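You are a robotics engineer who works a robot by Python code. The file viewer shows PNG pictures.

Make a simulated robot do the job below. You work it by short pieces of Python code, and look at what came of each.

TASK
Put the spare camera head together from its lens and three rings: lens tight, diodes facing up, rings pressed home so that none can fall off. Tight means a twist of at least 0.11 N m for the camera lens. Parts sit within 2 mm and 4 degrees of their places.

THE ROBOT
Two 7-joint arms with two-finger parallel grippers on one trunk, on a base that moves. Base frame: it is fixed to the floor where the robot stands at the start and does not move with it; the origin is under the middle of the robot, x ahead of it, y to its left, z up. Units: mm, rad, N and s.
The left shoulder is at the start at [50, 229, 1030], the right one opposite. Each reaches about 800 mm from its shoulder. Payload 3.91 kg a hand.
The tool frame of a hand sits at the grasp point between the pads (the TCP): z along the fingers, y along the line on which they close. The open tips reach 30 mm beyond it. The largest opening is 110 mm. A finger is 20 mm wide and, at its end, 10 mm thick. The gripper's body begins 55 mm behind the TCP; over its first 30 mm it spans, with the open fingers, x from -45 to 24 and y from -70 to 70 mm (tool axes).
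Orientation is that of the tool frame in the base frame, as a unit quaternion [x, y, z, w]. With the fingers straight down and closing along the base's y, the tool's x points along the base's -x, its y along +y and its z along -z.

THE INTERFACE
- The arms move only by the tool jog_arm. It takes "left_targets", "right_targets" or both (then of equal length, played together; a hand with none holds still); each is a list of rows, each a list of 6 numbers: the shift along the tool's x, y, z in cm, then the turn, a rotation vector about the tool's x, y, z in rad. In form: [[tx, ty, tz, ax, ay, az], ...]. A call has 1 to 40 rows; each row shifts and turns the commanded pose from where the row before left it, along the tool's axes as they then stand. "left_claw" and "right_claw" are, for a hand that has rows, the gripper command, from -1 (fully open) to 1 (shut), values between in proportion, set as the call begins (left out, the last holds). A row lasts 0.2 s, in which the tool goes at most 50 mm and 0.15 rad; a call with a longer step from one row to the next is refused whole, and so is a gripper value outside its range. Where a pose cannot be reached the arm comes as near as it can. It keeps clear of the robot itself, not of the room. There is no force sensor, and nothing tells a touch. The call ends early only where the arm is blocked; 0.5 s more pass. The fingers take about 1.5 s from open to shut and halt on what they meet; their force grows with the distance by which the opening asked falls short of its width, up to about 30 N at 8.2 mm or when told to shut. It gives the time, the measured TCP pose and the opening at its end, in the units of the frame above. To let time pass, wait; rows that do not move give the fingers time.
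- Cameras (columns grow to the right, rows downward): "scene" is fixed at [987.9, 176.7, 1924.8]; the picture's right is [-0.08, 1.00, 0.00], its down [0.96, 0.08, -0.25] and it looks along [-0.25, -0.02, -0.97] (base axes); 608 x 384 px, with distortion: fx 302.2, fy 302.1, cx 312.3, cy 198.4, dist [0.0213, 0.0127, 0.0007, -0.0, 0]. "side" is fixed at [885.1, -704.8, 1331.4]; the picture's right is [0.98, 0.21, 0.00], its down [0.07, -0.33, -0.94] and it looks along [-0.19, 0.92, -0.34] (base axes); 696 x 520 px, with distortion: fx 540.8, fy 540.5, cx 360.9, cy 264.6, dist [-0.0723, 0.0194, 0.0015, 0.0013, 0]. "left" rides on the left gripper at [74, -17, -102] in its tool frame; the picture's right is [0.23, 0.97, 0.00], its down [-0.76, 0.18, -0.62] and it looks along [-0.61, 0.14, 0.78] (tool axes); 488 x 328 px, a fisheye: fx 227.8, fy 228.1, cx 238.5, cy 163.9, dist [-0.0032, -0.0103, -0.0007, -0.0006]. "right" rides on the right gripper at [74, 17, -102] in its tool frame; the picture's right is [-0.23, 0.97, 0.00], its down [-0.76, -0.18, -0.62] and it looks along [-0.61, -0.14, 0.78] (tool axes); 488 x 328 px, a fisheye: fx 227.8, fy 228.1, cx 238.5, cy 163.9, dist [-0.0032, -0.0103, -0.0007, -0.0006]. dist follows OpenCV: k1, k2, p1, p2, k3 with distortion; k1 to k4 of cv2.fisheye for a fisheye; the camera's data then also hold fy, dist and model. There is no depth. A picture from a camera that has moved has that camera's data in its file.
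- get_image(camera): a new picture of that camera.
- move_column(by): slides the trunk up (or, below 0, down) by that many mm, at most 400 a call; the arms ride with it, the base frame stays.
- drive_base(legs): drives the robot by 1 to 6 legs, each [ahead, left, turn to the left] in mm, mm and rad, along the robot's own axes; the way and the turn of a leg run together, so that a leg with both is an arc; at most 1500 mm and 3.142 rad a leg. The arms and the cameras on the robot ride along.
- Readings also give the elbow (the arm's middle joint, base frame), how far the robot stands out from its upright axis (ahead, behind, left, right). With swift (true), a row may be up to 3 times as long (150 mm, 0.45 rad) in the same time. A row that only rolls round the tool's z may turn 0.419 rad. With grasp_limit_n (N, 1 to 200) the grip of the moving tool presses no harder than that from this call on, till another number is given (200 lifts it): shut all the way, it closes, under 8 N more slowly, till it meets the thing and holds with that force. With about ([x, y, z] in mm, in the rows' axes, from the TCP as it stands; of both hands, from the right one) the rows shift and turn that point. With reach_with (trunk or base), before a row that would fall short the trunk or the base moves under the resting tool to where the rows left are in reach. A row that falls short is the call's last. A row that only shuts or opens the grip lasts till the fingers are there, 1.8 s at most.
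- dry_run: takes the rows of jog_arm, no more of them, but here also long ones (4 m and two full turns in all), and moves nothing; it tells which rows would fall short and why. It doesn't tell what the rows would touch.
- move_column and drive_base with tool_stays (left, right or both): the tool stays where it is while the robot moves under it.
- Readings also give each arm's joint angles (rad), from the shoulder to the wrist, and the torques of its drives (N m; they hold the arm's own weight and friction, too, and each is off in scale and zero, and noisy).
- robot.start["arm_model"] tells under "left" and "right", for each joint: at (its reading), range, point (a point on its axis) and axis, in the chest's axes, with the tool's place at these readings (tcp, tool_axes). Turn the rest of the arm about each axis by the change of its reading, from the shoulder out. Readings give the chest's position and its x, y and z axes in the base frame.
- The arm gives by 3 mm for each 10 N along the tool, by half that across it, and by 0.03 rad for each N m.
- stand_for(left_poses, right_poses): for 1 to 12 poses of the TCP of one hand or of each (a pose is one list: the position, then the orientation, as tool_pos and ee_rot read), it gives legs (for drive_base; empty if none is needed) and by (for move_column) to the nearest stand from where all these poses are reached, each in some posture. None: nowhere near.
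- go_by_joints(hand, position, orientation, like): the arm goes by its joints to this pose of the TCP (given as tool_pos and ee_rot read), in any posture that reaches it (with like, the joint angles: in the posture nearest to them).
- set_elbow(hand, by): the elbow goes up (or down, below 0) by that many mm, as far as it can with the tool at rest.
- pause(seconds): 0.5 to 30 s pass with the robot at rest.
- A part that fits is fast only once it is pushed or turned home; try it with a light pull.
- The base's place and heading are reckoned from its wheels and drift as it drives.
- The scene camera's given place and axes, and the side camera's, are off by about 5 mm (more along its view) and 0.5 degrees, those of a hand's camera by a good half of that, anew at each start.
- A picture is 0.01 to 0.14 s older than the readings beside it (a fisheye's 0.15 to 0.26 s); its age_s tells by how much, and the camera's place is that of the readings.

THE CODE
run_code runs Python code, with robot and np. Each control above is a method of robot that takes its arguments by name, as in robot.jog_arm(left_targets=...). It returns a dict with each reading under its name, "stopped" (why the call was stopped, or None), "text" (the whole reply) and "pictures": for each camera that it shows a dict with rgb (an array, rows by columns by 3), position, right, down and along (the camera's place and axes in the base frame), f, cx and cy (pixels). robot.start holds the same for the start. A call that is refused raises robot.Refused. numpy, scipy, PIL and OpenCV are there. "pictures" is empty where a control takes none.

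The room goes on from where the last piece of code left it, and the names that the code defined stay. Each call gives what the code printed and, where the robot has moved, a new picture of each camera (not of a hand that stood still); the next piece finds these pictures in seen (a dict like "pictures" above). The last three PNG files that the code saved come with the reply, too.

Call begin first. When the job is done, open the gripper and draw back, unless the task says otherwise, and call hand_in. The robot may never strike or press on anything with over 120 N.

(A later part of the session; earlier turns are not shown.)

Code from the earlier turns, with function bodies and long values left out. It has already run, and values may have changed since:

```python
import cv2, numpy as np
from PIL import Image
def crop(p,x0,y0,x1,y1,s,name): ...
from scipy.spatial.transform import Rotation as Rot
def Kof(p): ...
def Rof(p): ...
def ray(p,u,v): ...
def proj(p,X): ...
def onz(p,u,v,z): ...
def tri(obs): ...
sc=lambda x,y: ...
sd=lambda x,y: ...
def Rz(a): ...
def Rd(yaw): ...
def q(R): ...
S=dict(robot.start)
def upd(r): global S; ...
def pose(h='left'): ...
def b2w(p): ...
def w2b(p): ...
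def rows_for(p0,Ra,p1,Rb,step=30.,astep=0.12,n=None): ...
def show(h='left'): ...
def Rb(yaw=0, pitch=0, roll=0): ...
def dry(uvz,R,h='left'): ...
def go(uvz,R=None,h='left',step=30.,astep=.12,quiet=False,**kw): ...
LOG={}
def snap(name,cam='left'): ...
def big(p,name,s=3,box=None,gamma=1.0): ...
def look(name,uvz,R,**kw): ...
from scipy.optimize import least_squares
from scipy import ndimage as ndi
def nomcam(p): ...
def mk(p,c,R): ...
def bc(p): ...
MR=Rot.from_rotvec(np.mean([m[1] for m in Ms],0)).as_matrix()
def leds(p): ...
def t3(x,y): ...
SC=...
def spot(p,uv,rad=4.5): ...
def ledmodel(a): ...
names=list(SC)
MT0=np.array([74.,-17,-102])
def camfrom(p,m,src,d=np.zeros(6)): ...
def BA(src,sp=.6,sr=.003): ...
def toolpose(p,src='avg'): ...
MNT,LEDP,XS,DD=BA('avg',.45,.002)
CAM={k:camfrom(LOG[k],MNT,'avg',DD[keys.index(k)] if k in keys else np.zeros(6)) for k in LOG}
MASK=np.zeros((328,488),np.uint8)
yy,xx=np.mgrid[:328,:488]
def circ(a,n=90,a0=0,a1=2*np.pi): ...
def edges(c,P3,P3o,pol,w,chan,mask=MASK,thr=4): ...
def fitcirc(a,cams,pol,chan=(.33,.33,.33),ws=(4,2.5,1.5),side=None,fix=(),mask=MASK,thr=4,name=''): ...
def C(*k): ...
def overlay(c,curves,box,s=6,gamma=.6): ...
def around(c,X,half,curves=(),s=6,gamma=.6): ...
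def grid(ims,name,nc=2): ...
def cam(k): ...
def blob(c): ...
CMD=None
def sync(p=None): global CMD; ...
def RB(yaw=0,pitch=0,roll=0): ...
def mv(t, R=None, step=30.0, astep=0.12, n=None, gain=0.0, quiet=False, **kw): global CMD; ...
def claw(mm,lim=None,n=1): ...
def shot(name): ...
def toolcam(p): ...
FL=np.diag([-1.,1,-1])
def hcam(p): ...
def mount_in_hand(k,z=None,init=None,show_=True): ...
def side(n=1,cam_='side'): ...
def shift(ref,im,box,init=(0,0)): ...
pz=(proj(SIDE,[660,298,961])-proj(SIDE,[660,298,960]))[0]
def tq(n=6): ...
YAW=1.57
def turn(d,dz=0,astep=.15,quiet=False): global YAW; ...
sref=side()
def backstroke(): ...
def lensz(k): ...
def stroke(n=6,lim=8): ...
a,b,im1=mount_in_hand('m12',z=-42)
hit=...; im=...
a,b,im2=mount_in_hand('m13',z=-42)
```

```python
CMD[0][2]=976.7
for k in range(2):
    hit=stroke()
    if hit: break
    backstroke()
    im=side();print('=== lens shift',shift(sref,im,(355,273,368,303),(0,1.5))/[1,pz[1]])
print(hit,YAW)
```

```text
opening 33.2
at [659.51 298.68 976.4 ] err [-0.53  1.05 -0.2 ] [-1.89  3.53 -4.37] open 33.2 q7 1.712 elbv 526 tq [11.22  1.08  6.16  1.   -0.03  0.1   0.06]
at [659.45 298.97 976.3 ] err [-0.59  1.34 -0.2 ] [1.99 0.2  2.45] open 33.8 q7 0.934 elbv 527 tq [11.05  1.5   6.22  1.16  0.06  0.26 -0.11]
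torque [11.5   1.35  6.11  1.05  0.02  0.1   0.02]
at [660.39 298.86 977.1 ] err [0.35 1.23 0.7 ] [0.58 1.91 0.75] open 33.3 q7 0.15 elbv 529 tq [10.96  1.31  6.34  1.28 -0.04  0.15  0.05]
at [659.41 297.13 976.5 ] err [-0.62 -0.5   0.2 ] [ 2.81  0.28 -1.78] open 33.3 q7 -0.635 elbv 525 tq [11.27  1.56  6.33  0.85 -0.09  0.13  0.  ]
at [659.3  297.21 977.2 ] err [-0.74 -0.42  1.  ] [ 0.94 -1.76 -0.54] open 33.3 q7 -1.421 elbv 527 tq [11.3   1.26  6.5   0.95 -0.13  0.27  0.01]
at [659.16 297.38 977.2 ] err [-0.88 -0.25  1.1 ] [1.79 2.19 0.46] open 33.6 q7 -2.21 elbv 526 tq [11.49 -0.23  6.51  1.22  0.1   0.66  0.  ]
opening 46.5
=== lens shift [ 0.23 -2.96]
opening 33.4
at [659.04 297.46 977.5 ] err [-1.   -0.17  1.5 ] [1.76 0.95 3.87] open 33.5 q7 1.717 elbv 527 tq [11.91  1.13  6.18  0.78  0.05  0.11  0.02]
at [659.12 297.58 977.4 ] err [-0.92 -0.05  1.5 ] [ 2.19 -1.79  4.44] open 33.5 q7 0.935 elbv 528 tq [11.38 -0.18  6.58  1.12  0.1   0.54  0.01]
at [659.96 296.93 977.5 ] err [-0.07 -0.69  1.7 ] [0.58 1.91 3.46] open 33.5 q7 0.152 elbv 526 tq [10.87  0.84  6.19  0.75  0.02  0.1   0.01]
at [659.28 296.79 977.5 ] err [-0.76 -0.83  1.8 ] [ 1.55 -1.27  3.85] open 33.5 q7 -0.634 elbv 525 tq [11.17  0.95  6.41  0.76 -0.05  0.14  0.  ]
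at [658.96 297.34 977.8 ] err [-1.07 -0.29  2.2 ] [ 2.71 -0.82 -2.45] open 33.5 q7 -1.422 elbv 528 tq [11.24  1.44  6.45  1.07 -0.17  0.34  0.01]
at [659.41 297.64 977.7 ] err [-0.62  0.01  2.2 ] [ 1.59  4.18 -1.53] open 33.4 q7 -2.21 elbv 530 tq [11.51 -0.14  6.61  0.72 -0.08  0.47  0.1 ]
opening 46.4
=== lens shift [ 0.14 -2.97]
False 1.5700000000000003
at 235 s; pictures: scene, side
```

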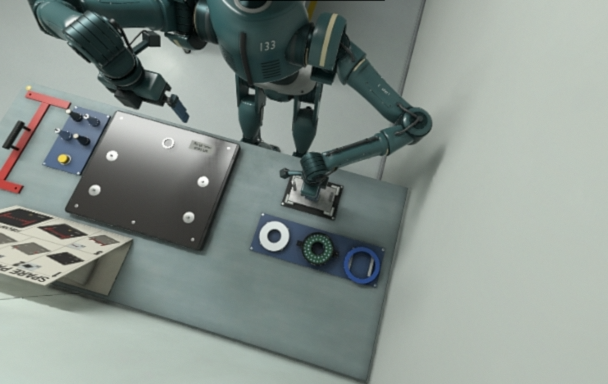

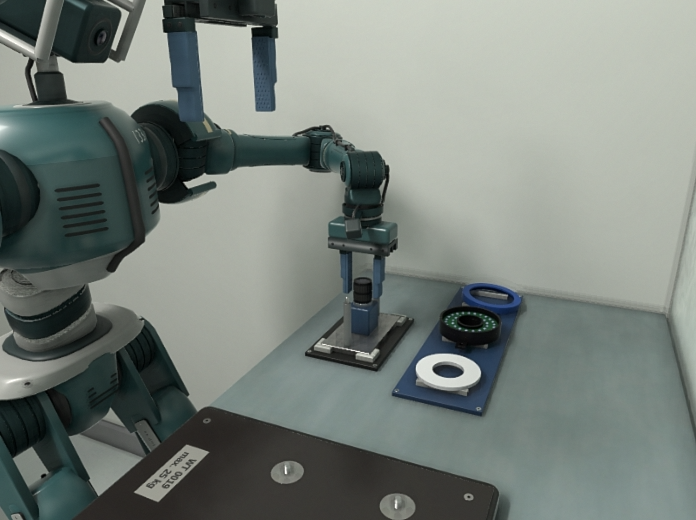

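```python
CMD[0][2]=977.0
def t7(n=5):
    T=[]
    for i in range(n):
        upd(robot.pause(seconds=0.5));T.append(S['left_joint torques'][6])
    return T
print('free',t7(8))
claw(0,lim=16);print('gripped',t7(4))
ims=[overlay(hcam(snap('t0')),[],(205,85,280,150),6,.5)]
for i in range(6):
    turn(-0.03,quiet=True);print(i,S['left_joint angles'][6],S['left_opening'],S['left_joint torques'][6],t7(3))
    if i%2: ims.append(overlay(hcam(snap('t1')),[],(205,85,280,150),6,.5))
    if S['left_joint torques'][6]<-0.2: break
grid(ims,'a.png')
```

```text
free [0.06, 0.09, 0.1, 0.09, 0.1, 0.1, 0.09, 0.1]
opening 32.9
gripped [0.08, 0.09, 0.08, 0.09]
0 2.482 33.2 -0.09 [-0.07, -0.07, -0.05]
1 2.454 33.2 -0.16 [-0.14, -0.13, -0.11]
2 2.428 33.2 -0.24 [-0.19, -0.2, -0.19]
3 2.396 33.1 -0.26 [-0.24, -0.22, -0.21]
at 251 s; pictures: scene, left, side, a.png
```

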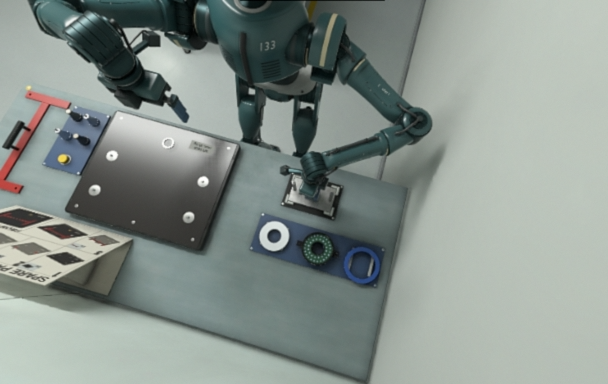

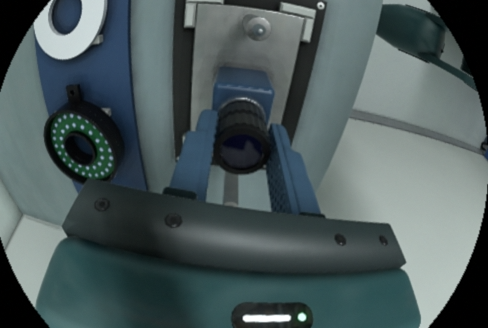

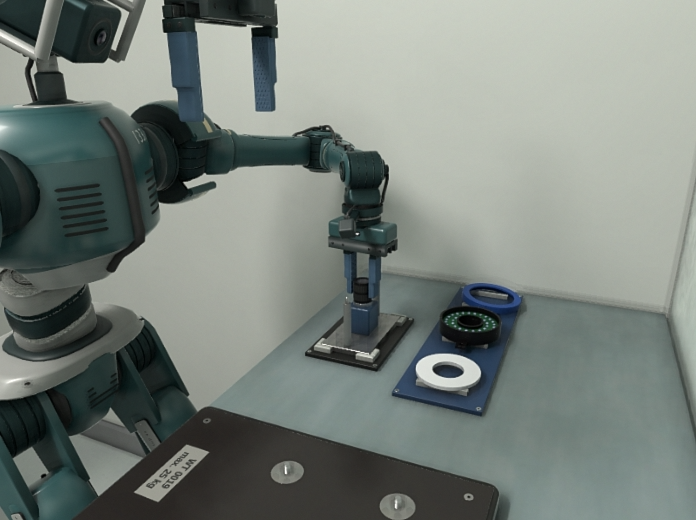

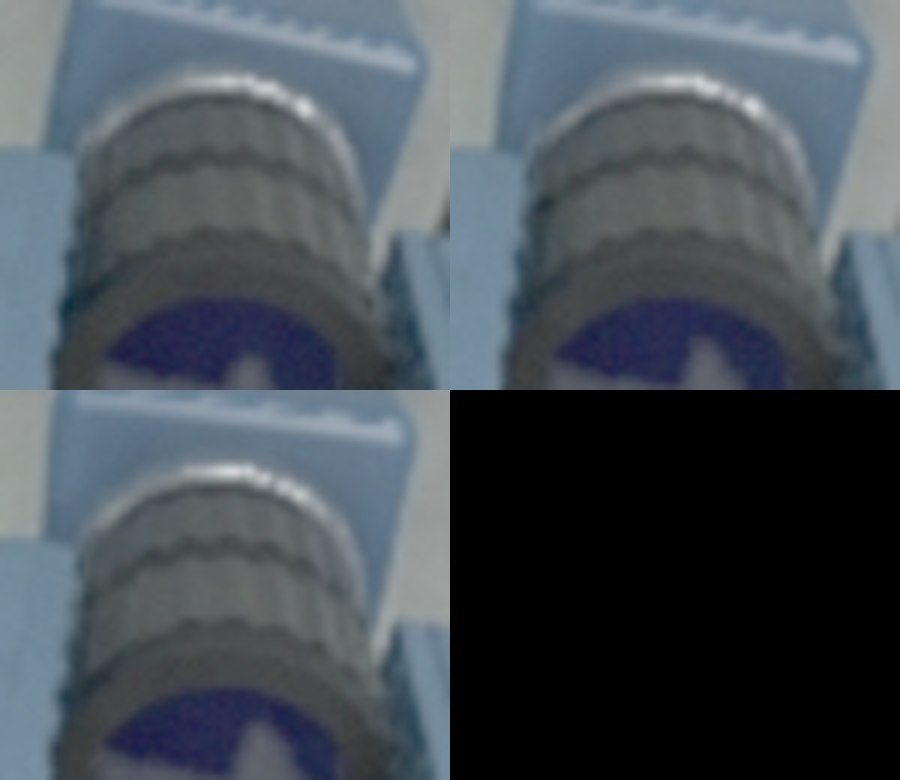

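```python
claw(50,lim=200)
mv([660,298,1045],step=20,gain=.5)
claw(110)
for k,t,y,pt in [('p1',[655,290,1040],1.5,0),('p2',[625,298,1035],0,0),('p3',[700,298,1035],0,-.2),('p4',[665,305,1040],-1.5,0),('p5',[690,298,1035],-3.0,0)]:
    mv(t,RB(y,pt),gain=.4,astep=.14);shot(k)
Pn=C('p1','p2','p3','p4','p5')
ltop=fitcirc([660,298,972,16.2],Pn,1,side='far',name='lens top',ws=(4,2,1.5))
grid([around(c,X,22,[],8,.8) for X in ([660,232,957],[660,364.5,957]) for c in Pn],'a.png',5)
grid([around(c,[660,298,945],45,[circ(ltop,30)],5,.7) for c in Pn],'b.png',3)
```

```text
opening 50.2
at [ 660.28  297.4  1046.7 ] err [ 0.28 -0.6   1.7 ] [ 2.83  0.11 -0.2 ] open 50.2 q7 2.398 elbv 526 tq [11.43  0.02  6.    0.35 -0.02  0.14  0.15]
opening 109.9
at [ 655.06  290.43 1039.6 ] err [ 0.06  0.43 -0.4 ] [ 2.82  0.18 -5.8 ] open 109.9 q7 2.475 elbv 527 tq [11.1   0.81  6.08  0.02  0.06  0.13  0.05]
at [ 624.74  297.55 1036.4 ] err [-0.26 -0.45  1.4 ] [-0.2   1.99  3.65] open 109.9 q7 1.004 elbv 538 tq [ 9.95  0.33  5.54  0.1  -0.08  0.14  0.13]
at [ 700.91  298.3  1034.9 ] err [ 0.91  0.3  -0.1 ] [-2.38  1.1  -3.1 ] open 109.9 q7 0.822 elbv 498 tq [13.51 -0.26  6.66  0.37  0.24 -0.06  0.08]
at [ 665.57  305.01 1038.6 ] err [ 0.57  0.01 -1.4 ] [-0.38  2.8  -2.43] open 109.9 q7 -0.59 elbv 528 tq [12.24  1.07  6.21  0.2   0.06 -0.02  0.15]
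at [ 690.3   298.29 1036.1 ] err [0.3  0.29 1.1 ] [-0.34  1.97  2.42] open 109.9 q7 -2.112 elbv 516 tq [12.88  0.51  6.51  0.38 -0.02  0.03  0.08]
lens top [660.12 298.18 973.44  16.21] n 253 med 0.29
at 266 s; pictures: scene, left, side, a.png, b.png
```

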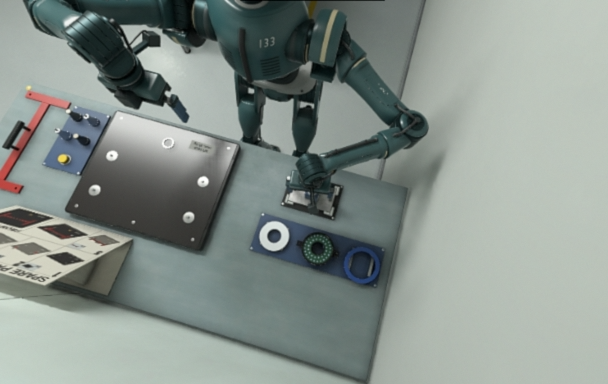

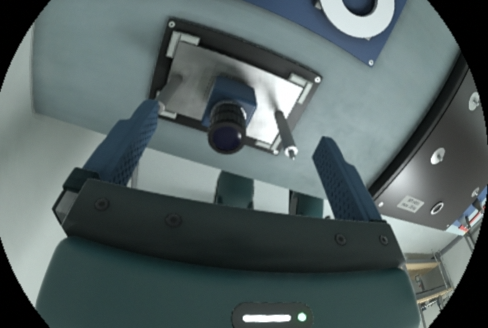

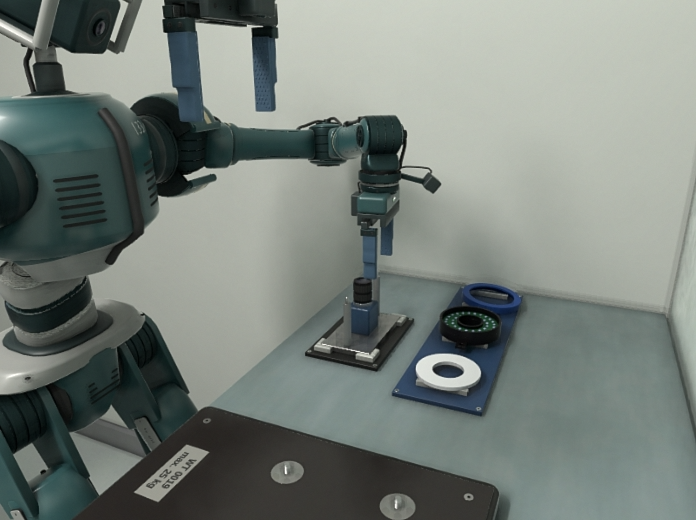

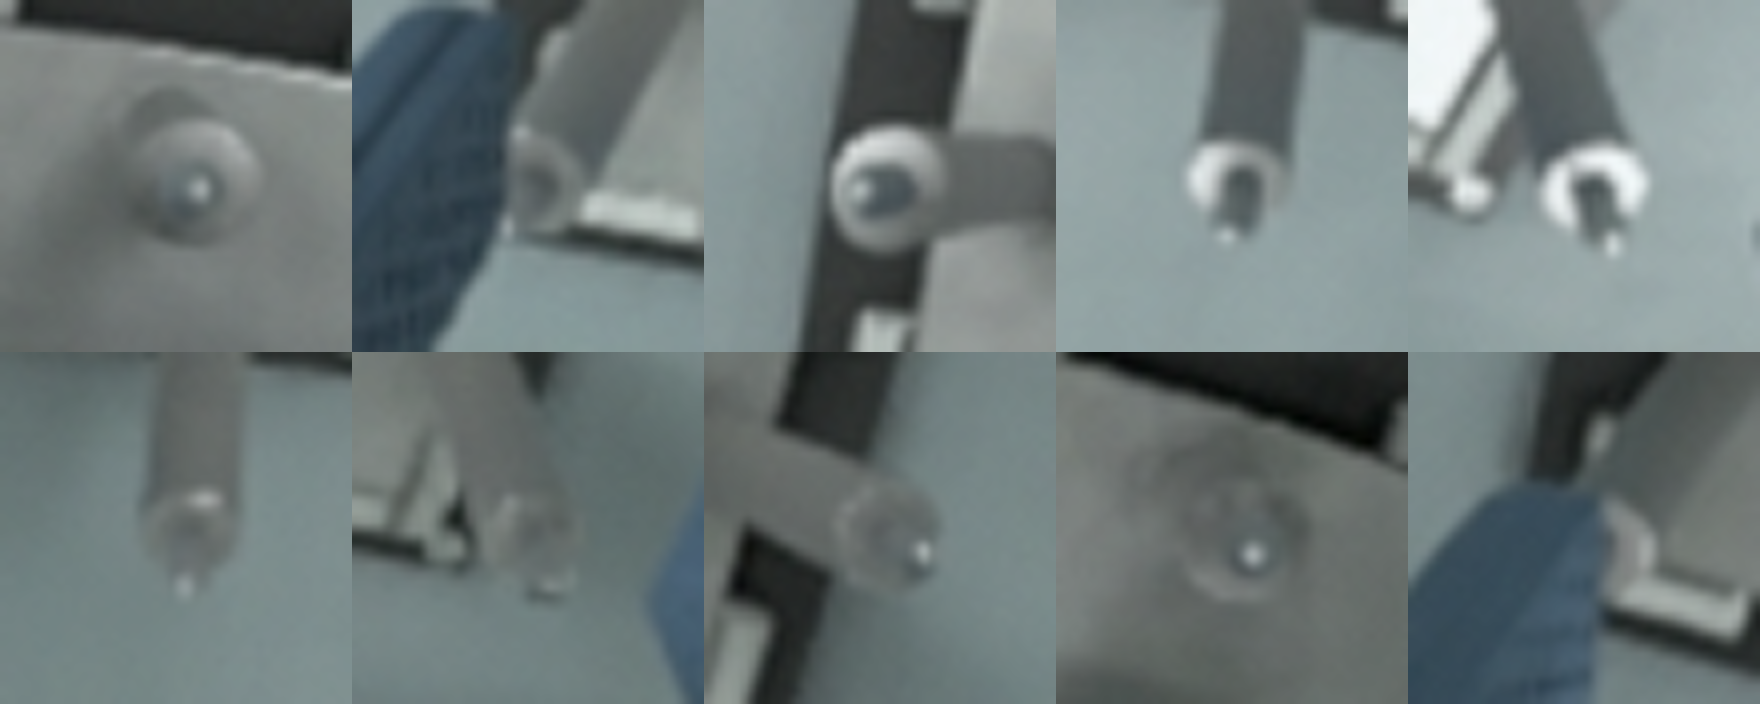

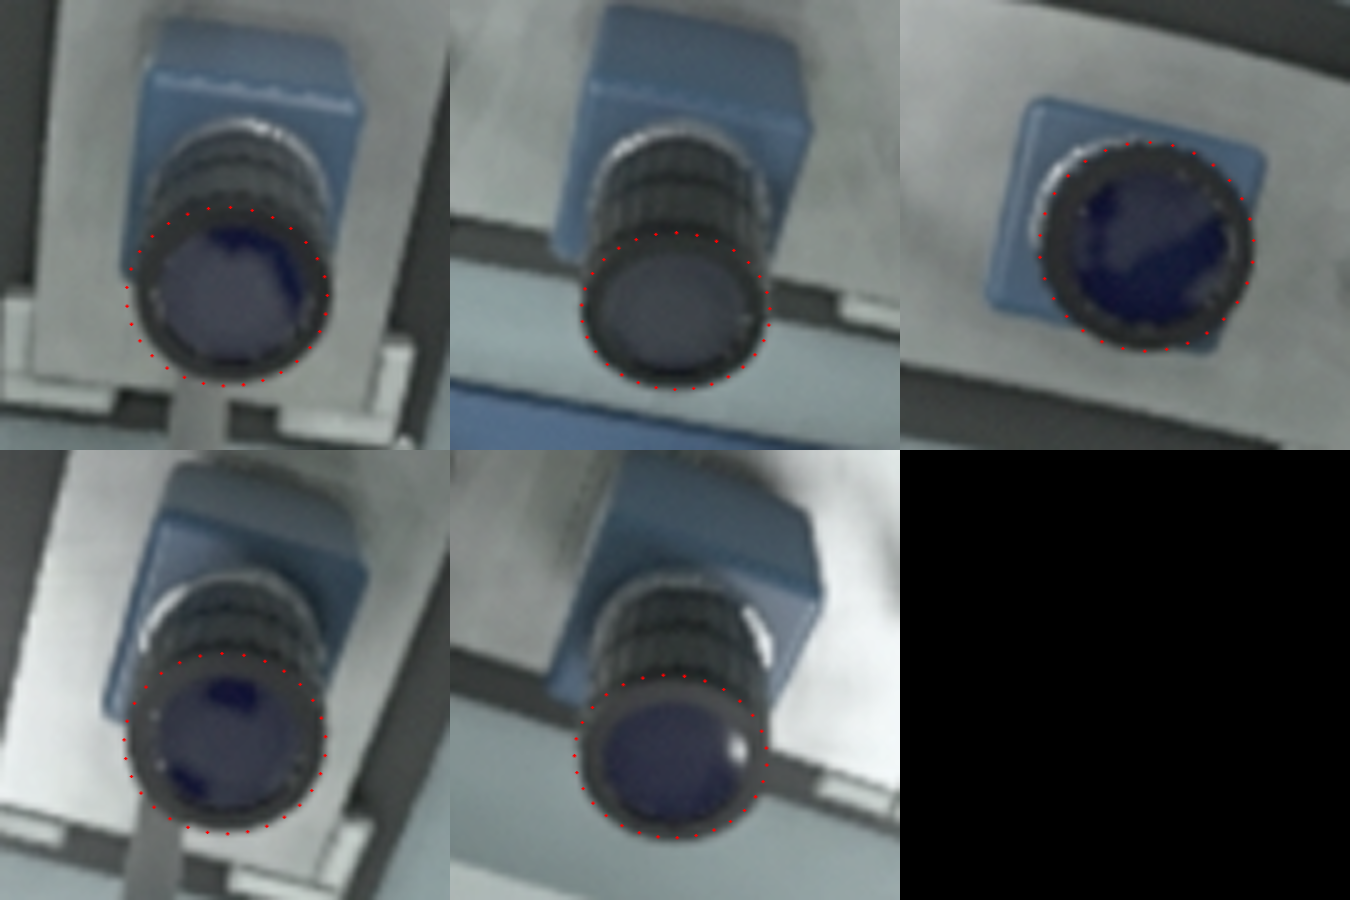

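```python
def mask_for(op):
    m=np.zeros((328,488),np.uint8);h=hcam(LOG['h1'])
    cv2.fillPoly(m,[(np.array([(0,984),(0,700),(150,620),(240,520),(395,545),(985,640),(1170,650),(1464,700),(1464,984)])/3).astype(np.int32)],1)
    for s in (-1,1):
        pts=[[x,0.8+s*(op/2+y),z] for x in(-12,12) for y,z in((-2,-32),(12,-32),(19,-5),(-2,55),(20,55))]
        cv2.fillPoly(m,[np.round(cv2.convexHull(proj(h,pts).astype(np.float32))).astype(np.int32)],1)
    if op<50: cv2.fillPoly(m,[np.round(cv2.convexHull(np.vstack([proj(h,circ([.5,1,-42,18])),proj(h,circ([.5,1,-2,18]))]).astype(np.float32))).astype(np.int32)],1)
    m[(xx-238.5)**2+(yy-164)**2>232**2]=1
    return m
def screw(c,X,m):
    uv=proj(c,X)[0];d=X-c['position'];dist=np.linalg.norm(d)
    if d@c['along']<.3*dist or not(7<uv[0]<480 and 7<uv[1]<320): return None
    if m[int(uv[1])-4:int(uv[1])+5,int(uv[0])-4:int(uv[0])+5].any() or -d[2]/dist<.55: return None
    r=3.3*228/dist+1.3;s=spot(c,uv,r+1);s=spot(c,s,r)
    g=c['rgb'].astype(float).mean(2);ring=((xx-s[0])**2+(yy-s[1])**2)
    if np.linalg.norm(s-uv)>3 or g[ring<(r-1.3)**2].mean()<1.35*np.percentile(g[(ring>(r-.3)**2)&(ring<(r+1)**2)],50): return None
    return s
old=['h1','h2','h3','h4','h5','r1','r2','r3','r4','r5','r6','r7','r8'];new=['m1','m2','m3','m4','m5','m6','m7','m8','m10','p1','p2','p3','p4','p5']
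OB=[];LO=[];L0=ledmodel(LEDP)
for k in old+new:
    c=CAM[k];m=mask_for(33 if k[0]=='m' else 110)
    for i,n in enumerate(names):
        s=screw(c,XS[i],m)
        if s is not None: OB.append((k,n,s))
    D=leds(LOG[k])
    if len(D)>5:
        pr=proj(c,L0);dd=np.linalg.norm(D[:,None]-pr[None],axis=2);j=dd.argmin(1);off=np.median(D-pr[j],0)
        LO+=[(k,jj,d) for jj,d in zip(j,D) if np.linalg.norm(d-pr[jj]-off)<1.2 and not m[int(d[1]),int(d[0])]]
keys=old+new;print({k:(sum(o[0]==k for o in OB),sum(o[0]==k for o in LO)) for k in keys})
def T2(f): return Rz(f[2]),np.array([f[0],f[1],0])+np.array([700,300,0])-Rz(f[2])@[700,300,0]
def BA2():
    def unpack(x):
        Xs=np.column_stack([x[13:29].reshape(8,2),[x[29]]*4+[x[30]]*4]);return x[:6],x[6:13],Xs,x[31:34],x[34:].reshape(-1,6)
    per={k:([names.index(n) for kk,n,uv in OB if kk==k],[j for kk,j,uv in LO if kk==k],np.array([uv for kk,n,uv in OB if kk==k]+[uv for kk,j,uv in LO if kk==k]),toolpose(LOG[k])) for k in keys}
    def cm(k,m,d):
        t,R=per[k][3];t=t+d[:3];R=Rot.from_rotvec(d[3:]).as_matrix()@R
        return mk(LOG[k],t+R@(MT0+m[:3]),R@Rot.from_rotvec(m[3:]).as_matrix()@MR)
    def f(x):
        m,a,Xs,fr,D=unpack(x);L=ledmodel(a);res=[];Rf,tf=T2(fr)
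        for i,k in enumerate(keys):
            si,li,uvs,_=per[k];pts=np.vstack([Xs[si],L[li]])
            if not len(pts): continue
            if k in old: pts=pts@Rf.T+tf
            w=np.array([1/.25]*len(si)+[1/.35]*len(li))[:,None]
            res.append(((proj(cm(k,m,D[i]),pts)-uvs)*w).ravel())
        res.append((D/np.array([.45]*3+[.002]*3)).ravel());res.append(m/np.array([3,3,3,.006,.006,.006]))
        return np.concatenate(res)
    x0=np.concatenate([MNT,LEDP,XS[:,:2].ravel(),[866,868],np.zeros(3),np.zeros(6*len(keys))])
    s=least_squares(f,x0,loss='soft_l1',x_scale='jac',max_nfev=25);m,a,Xs,fr,D=unpack(s.x);sg=np.sqrt(np.diag(np.linalg.inv(s.jac.T@s.jac)))
    print('cost',s.cost,len(s.fun),'mount',m[:3],m[3:]*1000,sg[:3],sg[3:6]*1000,'\nled',a[:5],a[5:]*1000,'\n',Xs,'frame',fr[:2],fr[2]*1000,'D',D[:,:3].std(0),D[:,3:].std(0)*1000)
    Rf,tf=T2(fr);out={}
    for i,k in enumerate(keys):
        c=cm(k,m,D[i])
        if k in old: c=mk(c,Rf.T@(c['position']-tf),Rf.T@Rof(c))
        out[k]=c
    return m,a,Xs,out
MNT_old=MNT.copy();m2,a2,X2,C2=BA2()
```

```text
{'h1': (4, 8), 'h2': (3, 13), 'h3': (4, 31), 'h4': (2, 0), 'h5': (2, 6), 'r1': (1, 25), 'r2': (3, 35), 'r3': (2, 25), 'r4': (1, 34), 'r5': (1, 36), 'r6': (5, 38), 'r7': (1, 35), 'r8': (1, 38), 'm1': (2, 35), 'm2': (5, 0), 'm3': (0, 27), 'm4': (1, 37), 'm5': (1, 29), 'm6': (3, 0), 'm7': (1, 36), 'm8': (1, 28), 'm10': (1, 27), 'p1': (1, 9), 'p2': (3, 0), 'p3': (3, 0), 'p4': (4, 26), 'p5': (4, 0)}
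Traceback (most recent call last):
  File "code38", line 58, in <module>
    MNT_old=MNT.copy();m2,a2,X2,C2=BA2()
                                   ~~~^^
  File "code38", line 50, in BA2
    s=least_squares(f,x0,loss='soft_l1',x_scale='jac',max_nfev=25);m,a,Xs,fr,D=unpack(s.x);sg=np.sqrt(np.diag(np.linalg.inv(s.jac.T@s.jac)))
                                                                                                              ~~~~~~~~~~~~~^^^^^^^^^^^^^^^
numpy.linalg.LinAlgError: Singular matrix
at 266 s; pictures: none, as the robot has not moved
```

```python
have={(k,n) for k,n,_ in OB}
OB+=[(k,n,spot(LOG[k],np.array(t3(x,y)),4 if (abs(x-732)<450) else 3.2)) for n,o in SC.items() for k,x,y in o if (k,n) not in have]
print({n:sum(o[1]==n for o in OB) for n in names})
m2,a2,X2,C2=BA2()
```

```text
{'n1': 14, 'n2': 9, 'n3': 16, 'n4': 9, 't1': 8, 't2': 5, 't3': 5, 't4': 3}
cost 134.24636999940304 1460 mount [-0.77 -1.84  2.62] [-4.87 -5.93 -4.06] [0.32 0.27 0.95] [0.84 1.11 1.8 ] 
led [839.51 368.97 892.38  42.9   31.11] [4.83 4.66] 
 [[599.17 203.61 867.56]
 [720.3  204.28 867.56]
 [719.82 391.88 867.56]
 [598.67 391.25 867.56]
 [778.2  149.27 868.27]
 [902.33 150.09 868.27]
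 [776.14 588.47 868.27]
 [902.12 592.39 868.27]] frame [0.52 0.73] 0.3882027462272512 D [0.27 0.27 0.22] [1.28 0.91 0.85]
at 266 s; pictures: none, as the robot has not moved
```

```python
MNT,LEDP,XS=m2,a2,X2;CAM.update(C2)
Pn=C('p1','p2','p3','p4','p5')
ltop=fitcirc([660,298,973,16.2],Pn,1,side='far',name='lens top',ws=(3,2,1.5))
def glint(c,X):
    uv=proj(c,X)[0];g=ndi.gaussian_filter(c['rgb'].astype(float).mean(2),.7);x,y=np.round(uv).astype(int);w=g[y-2:y+3,x-2:x+3];j,i=np.unravel_index(w.argmax(),w.shape);x+=i-2;y+=j-2
    return x+.5*(g[y,x-1]-g[y,x+1])/(g[y,x-1]-2*g[y,x]+g[y,x+1]),y+.5*(g[y-1,x]-g[y+1,x])/(g[y-1,x]-2*g[y,x]+g[y+1,x])
for X,ks in (([659.5,232,966],['p1','p3','p4','p5']),([660.3,364.3,966],['p1','p3','p4'])):
    print('tip',*tri([(CAM[k],*glint(CAM[k],X)) for k in ks]))
pr_=fitcirc([659.5,232,957,6],C('p1','p3','p4','p5'),-1,name='post R',ws=(2,1.5),thr=3)
pl_=fitcirc([660.3,364.3,pr_[2],pr_[3]],C('p1','p2','p3','p4'),0,name='post L',ws=(1.5,1),thr=2,fix=(2,3))
grid([around(c,X[:3],22,[circ(X,16),[X[:3]+[0,0,9]]],8,.8) for X in (pr_,pl_) for c in Pn],'a.png',5)
Lc=C('r1','r2','r3','r4','r5','r6','r7','r8','h3')
cx_,cy_=LEDP[:2]
lo=fitcirc([cx_,cy_,901,54.8],Lc,1,name='led out top',side='far',thr=3,ws=(2,1.5))
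lb=fitcirc([cx_,cy_,877,54.8],Lc,1,chan=(0,0,1),name='led out bottom',side='near',thr=2,ws=(2,1.5))
lri=fitcirc([cx_,cy_,901,51.5],Lc,1,name='rim inner top',side='far',thr=1.5,ws=(2,1.5))
pcb=fitcirc([cx_,cy_,891,51],Lc,-1,chan=(0,1,0),name='pcb outer',side='far',thr=2,ws=(3,2,1.5))
iwo=fitcirc([cx_,cy_,896,24],Lc,1,chan=(-1,1,0),name='inner wall outer top',side='far',thr=2,ws=(3,2,1.5))
iwi=fitcirc([cx_,cy_,896,21],Lc,1,name='inner wall inner top',side='far',thr=1.5,ws=(3,2,1.5))
grid([around(CAM[k],[840,370,890],75,[circ(a,40) for a in (lo,lri,pcb,iwo,iwi)],5,.45) for k in ['r1','r3','r4','r5']],'b.png')
```

```text
lens top [659.75 297.96 973.95  16.17] n 261 med 0.21
tip [659.06 230.6  968.98] [0.42 0.66 0.48 0.18]
tip [659.67 363.69 968.66] [0.05 0.19 0.22]
post R [659.35 231.44 957.68   6.22] n 273 med 0.25
post L [659.7  363.78 957.68   6.22] n 277 med 0.32
led out top [839.62 369.18 901.16  54.87] n 453 med 0.12
led out bottom [839.48 369.06 876.77  54.73] n 190 med 0.13
rim inner top [839.5  369.05 901.87  50.65] n 410 med 0.2
pcb outer [839.72 369.26 892.06  49.37] n 403 med 0.14
inner wall outer top [839.62 369.17 896.9   23.88] n 461 med 0.18
inner wall inner top [838.35 370.42 898.61  21.87] n 329 med 0.41
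at 266 s; pictures: a.png, b.png
```

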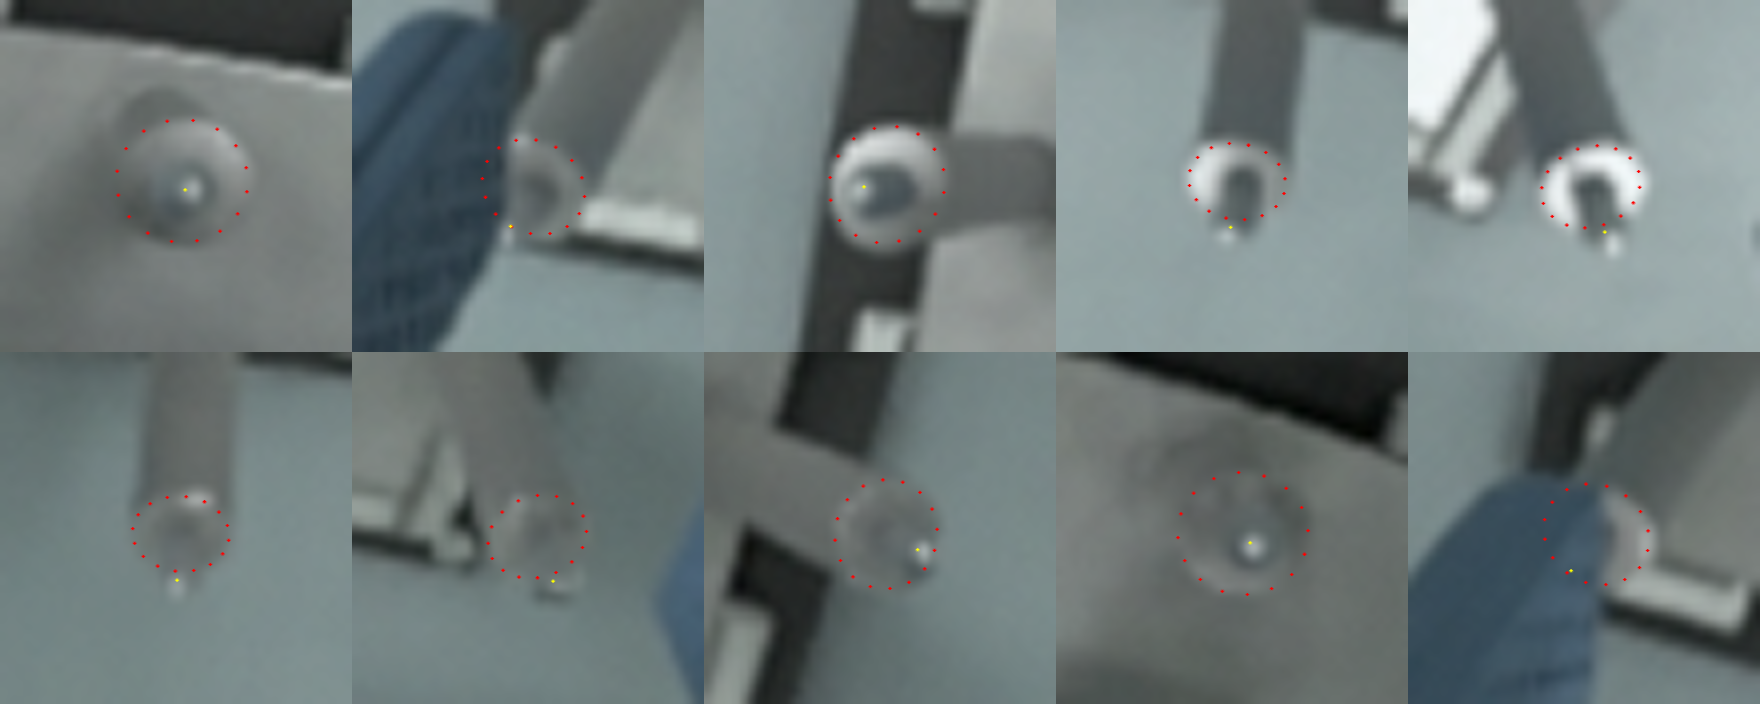

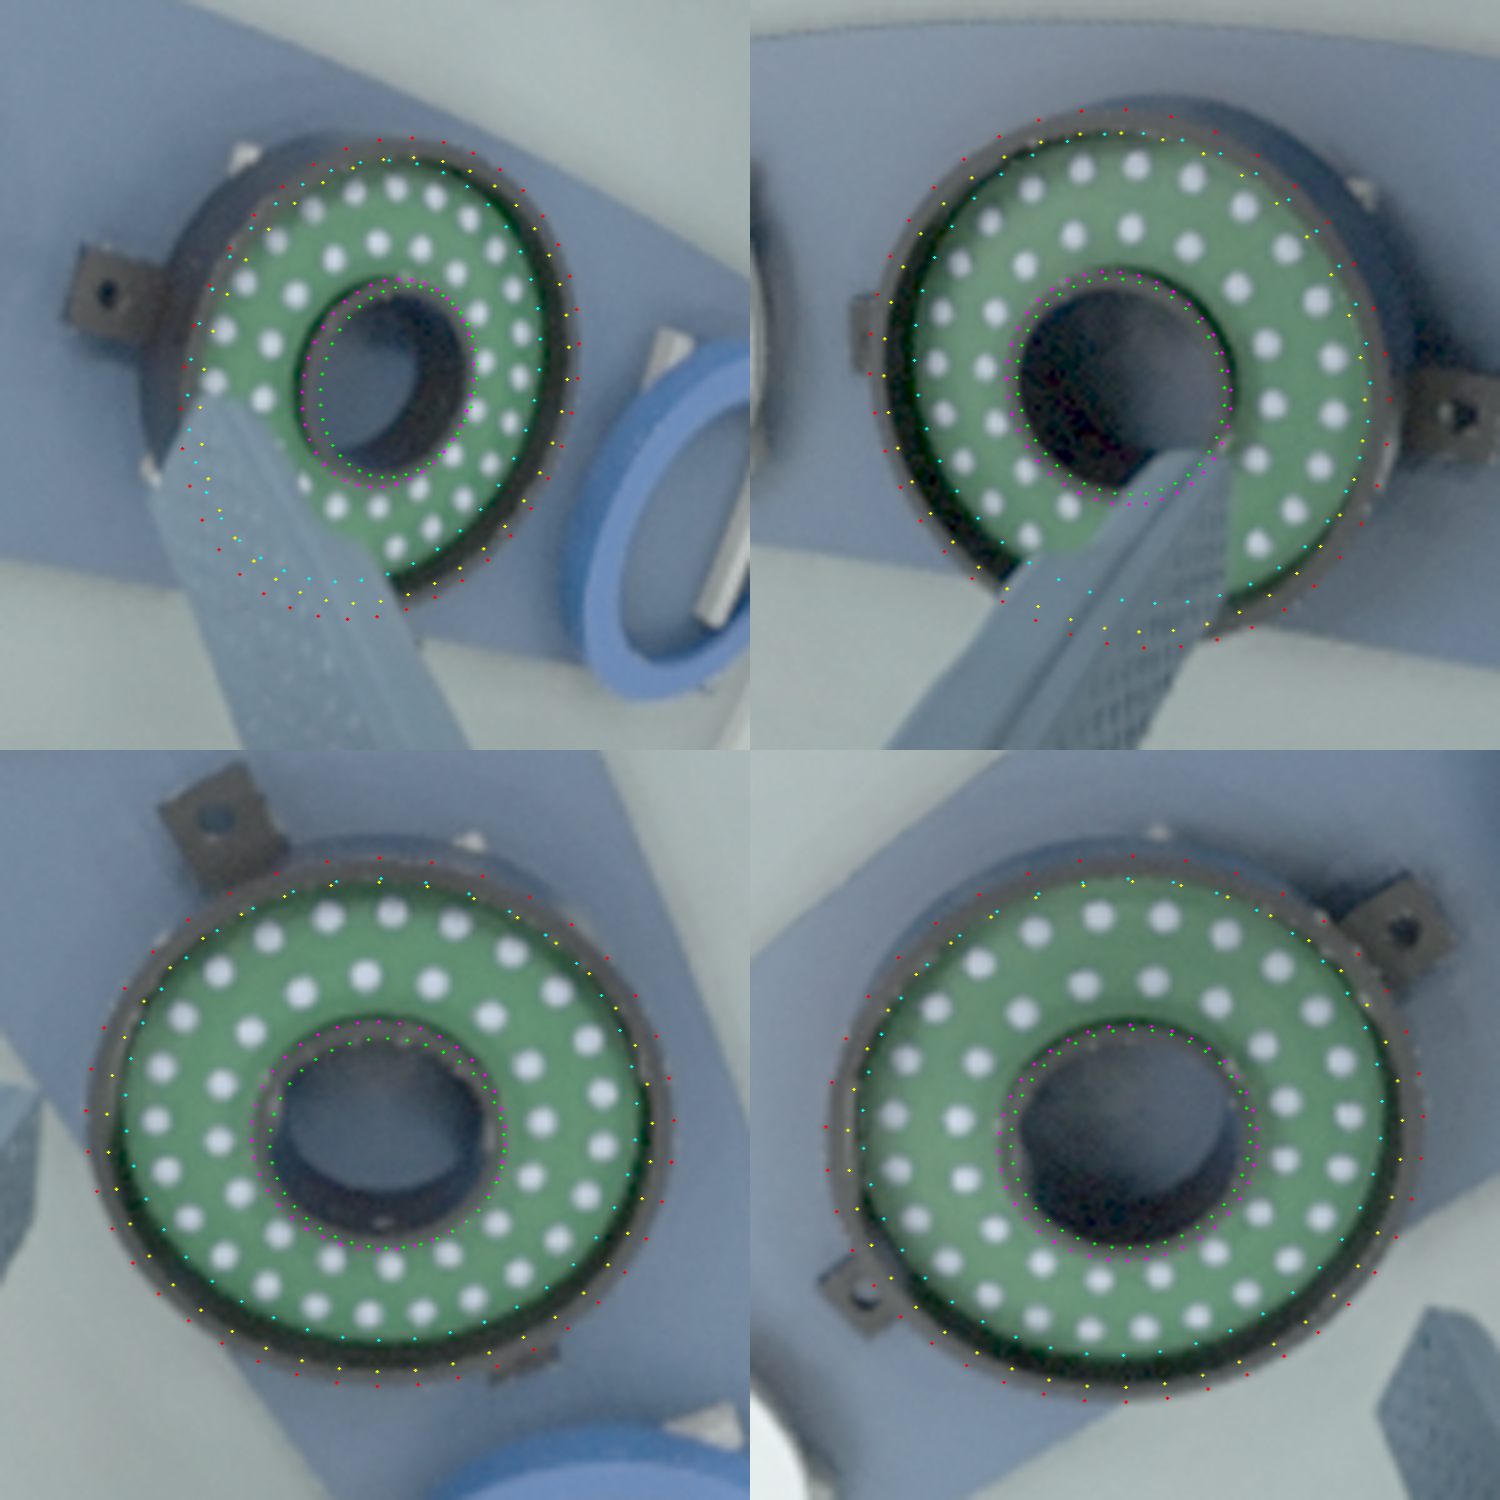

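```python
LM=ledmodel(np.array([0,0,0,LEDP[3],LEDP[4],0,0]))
def ledpose(c,t0,yaw0,tilt=True,mask=None,zfix=False,tol=2.5):
    D=leds(c)
    if mask is not None: D=np.array([d for d in D if not mask[int(d[1]),int(d[0])]])
    x=np.array([*t0,0,0,yaw0],float)
    def pts(x): return LM@(Rot.from_rotvec([x[3],x[4],0]).as_matrix()@Rz(x[5])).T+x[:3]
    best=None
    for du in np.arange(-5,5.1,1):
        for dv in np.arange(-5,5.1,1):
            dd=np.linalg.norm(D[:,None]-proj(c,pts(x+[du,dv,0,0,0,0]))[None],axis=2);s=np.minimum(dd.min(1),4).mean()
            if best is None or s<best[0]: best=(s,du,dv)
    x+=[best[1],best[2],0,0,0,0];free=[0,1,5]+([] if zfix else [2])+([3,4] if tilt else [])
    for th in (5,tol,1):
        dd=np.linalg.norm(D[:,None]-proj(c,pts(x))[None],axis=2);j=dd.argmin(1);ok=dd.min(1)<th
        def f(y):
            z=x.copy();z[free]=y;return (proj(c,pts(z))[j]-D)[ok].ravel()
        s=least_squares(f,x[free],loss='soft_l1',f_scale=.3);x[free]=s.x
    print('led pose',x[:3],'tilt,yaw mrad',(x[3:]-[0,0,yaw0])*1000,'n',ok.sum(),'rms',s.fun.std().round(2));return x
mv([760,330,1050],RB(-1.0),astep=.14,gain=.3)
mv([839.5,345,975],RB(np.pi/2),astep=.14,gain=.3)
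c=shot('g1');ledpose(c,LEDP[:3],0,tilt=False,mask=MASK)
mv([839.5,339,945],gain=.3)
c=shot('g2');ledpose(c,LEDP[:3],0,tilt=False,mask=MASK)
t,R=toolpose(LOG['g2']);x=ledpose(hcam(LOG['g2']),(R@FL).T@(LEDP[:3]-t),-np.pi/2,mask=MASK);big(LOG['g2'],'a.png',gamma=.7)
```

```text
at [ 758.19  328.78 1049.4 ] err [-1.81 -1.22 -0.6 ] [-1.84  0.78  6.24] open 109.9 q7 -0.335 elbv 495 tq [14.12  1.18  6.56  0.87  0.06  0.17  0.05]
at [840.6  346.61 976.  ] err [1.1  1.61 1.  ] [-4.08 -1.83  4.6 ] open 109.9 q7 1.979 elbv 447 tq [17.15  0.96  5.8   1.98 -0.04  0.1   0.06]
led pose [839.8  369.69 891.85] tilt,yaw mrad [0.   0.   3.51] n 38 rms 0.11
at [839.32 340.84 944.3 ] err [-0.18  1.84 -0.7 ] [-0.04 -1.   -1.14] open 109.9 q7 1.986 elbv 443 tq [17.14  1.13  5.84  2.09  0.    0.17  0.13]
led pose [839.14 369.77 892.14] tilt,yaw mrad [0.   0.   1.82] n 27 rms 0.11
led pose [ 30.34   0.25 -53.1 ] tilt,yaw mrad [-1.93 -3.44  3.16] n 27 rms 0.11
at 275 s; pictures: scene, left, side, a.png
```

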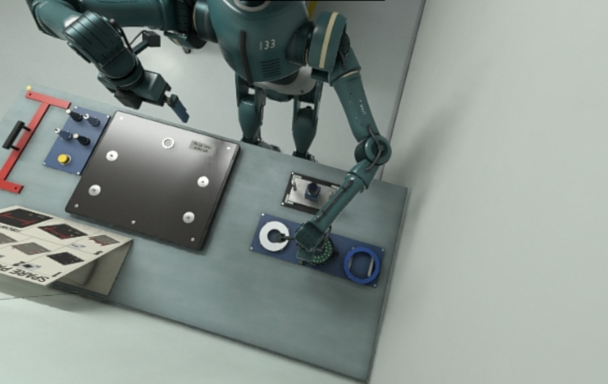

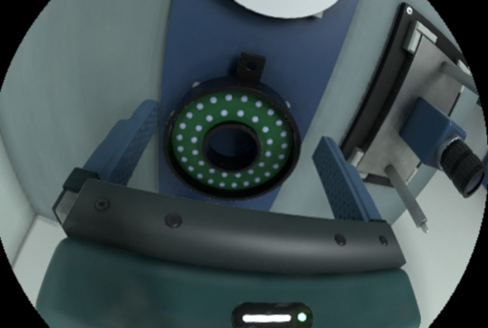

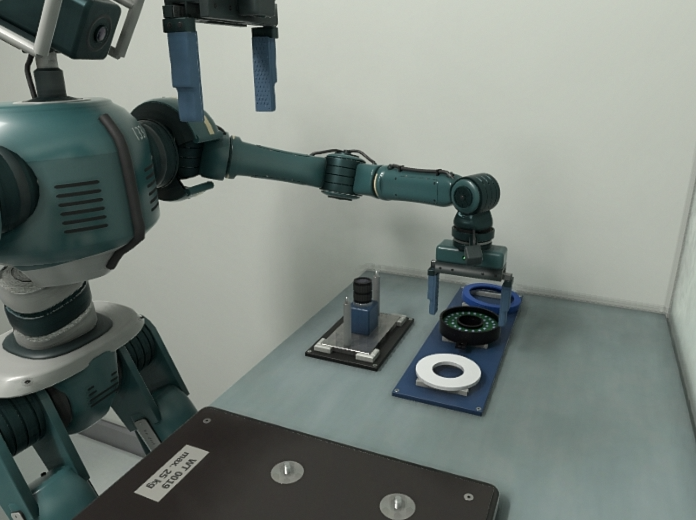

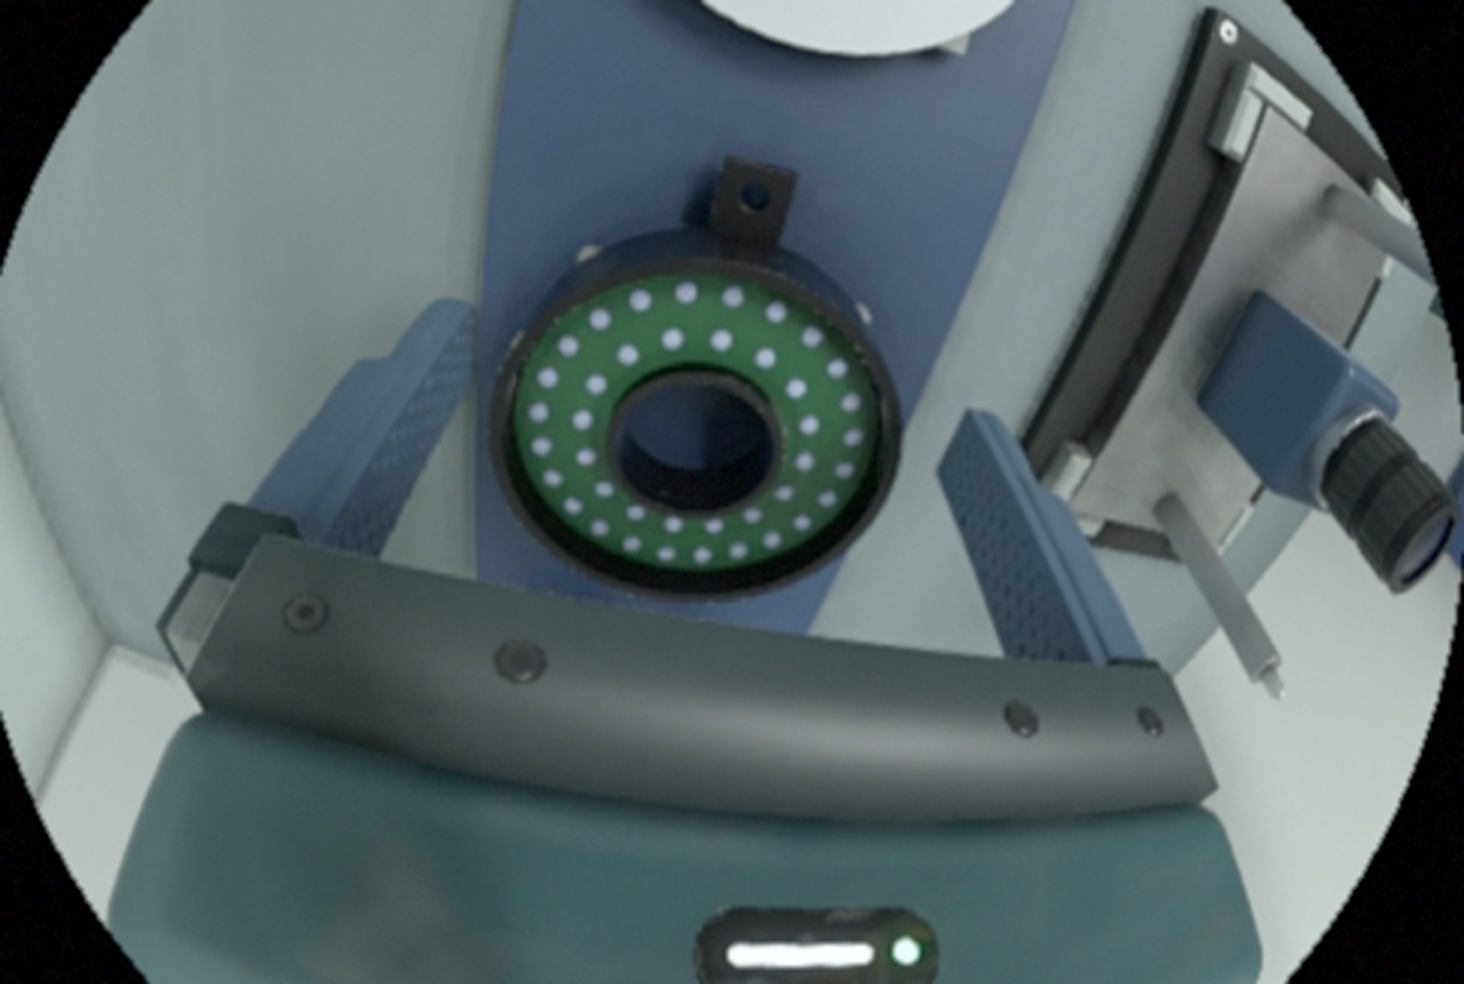

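```python
def ledin(k,yaw0=-np.pi/2,t0=None):
    c=shot(k);t,R=toolpose(LOG[k])
    x=ledpose(hcam(LOG[k]),(R@FL).T@(LEDP[:3]-t) if t0 is None else t0,yaw0,mask=MASK);print('   ring in bench',t+R@FL@x[:3]);return x
mv([CMD[0][0]+0.4,CMD[0][1],912],step=10)
x=ledin('g3')
mv(CMD[0]+[-(x[1]-0.7),11,0],step=4)
x=ledin('g4')
mv(CMD[0]+[-(x[1]-0.7),x[0]-13,0],step=3)
x=ledin('g5');big(LOG['g5'],'a.png',gamma=.7)
```

```text
at [839.42 339.33 913.8 ] err [-0.43 -0.22  1.8 ] [-1.58  0.56 -3.61] open 109.9 q7 1.969 elbv 437 tq [17.5   1.59  5.8   2.01 -0.03  0.19  0.09]
led pose [ 30.07   1.18 -20.83] tilt,yaw mrad [-4.6  -0.94  1.95] n 13 rms 0.16
   ring in bench [839.02 369.38 893.23]
at [838.45 350.15 912.5 ] err [-0.92 -0.4   0.5 ] [-0.03 -0.7  -3.61] open 109.9 q7 1.944 elbv 443 tq [16.74  1.83  5.81  2.14  0.02  0.1   0.15]
led pose [ 19.09   0.14 -20.78] tilt,yaw mrad [ 0.87 -5.1   4.95] n 10 rms 0.15
   ring in bench [838.71 368.61 892.43]
at [839.74 356.84 913.2 ] err [-0.18  0.2   1.2 ] [-0.03 -0.7  -3.61] open 109.9 q7 1.936 elbv 445 tq [16.67  1.91  6.03  1.94 -0.02  0.06  0.15]
led pose [ 13.26   0.69 -20.53] tilt,yaw mrad [ 2.39 -4.46  6.17] n 11 rms 0.1
   ring in bench [838.94 369.63 893.05]
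at 280 s; pictures: scene, left, side, a.png
```

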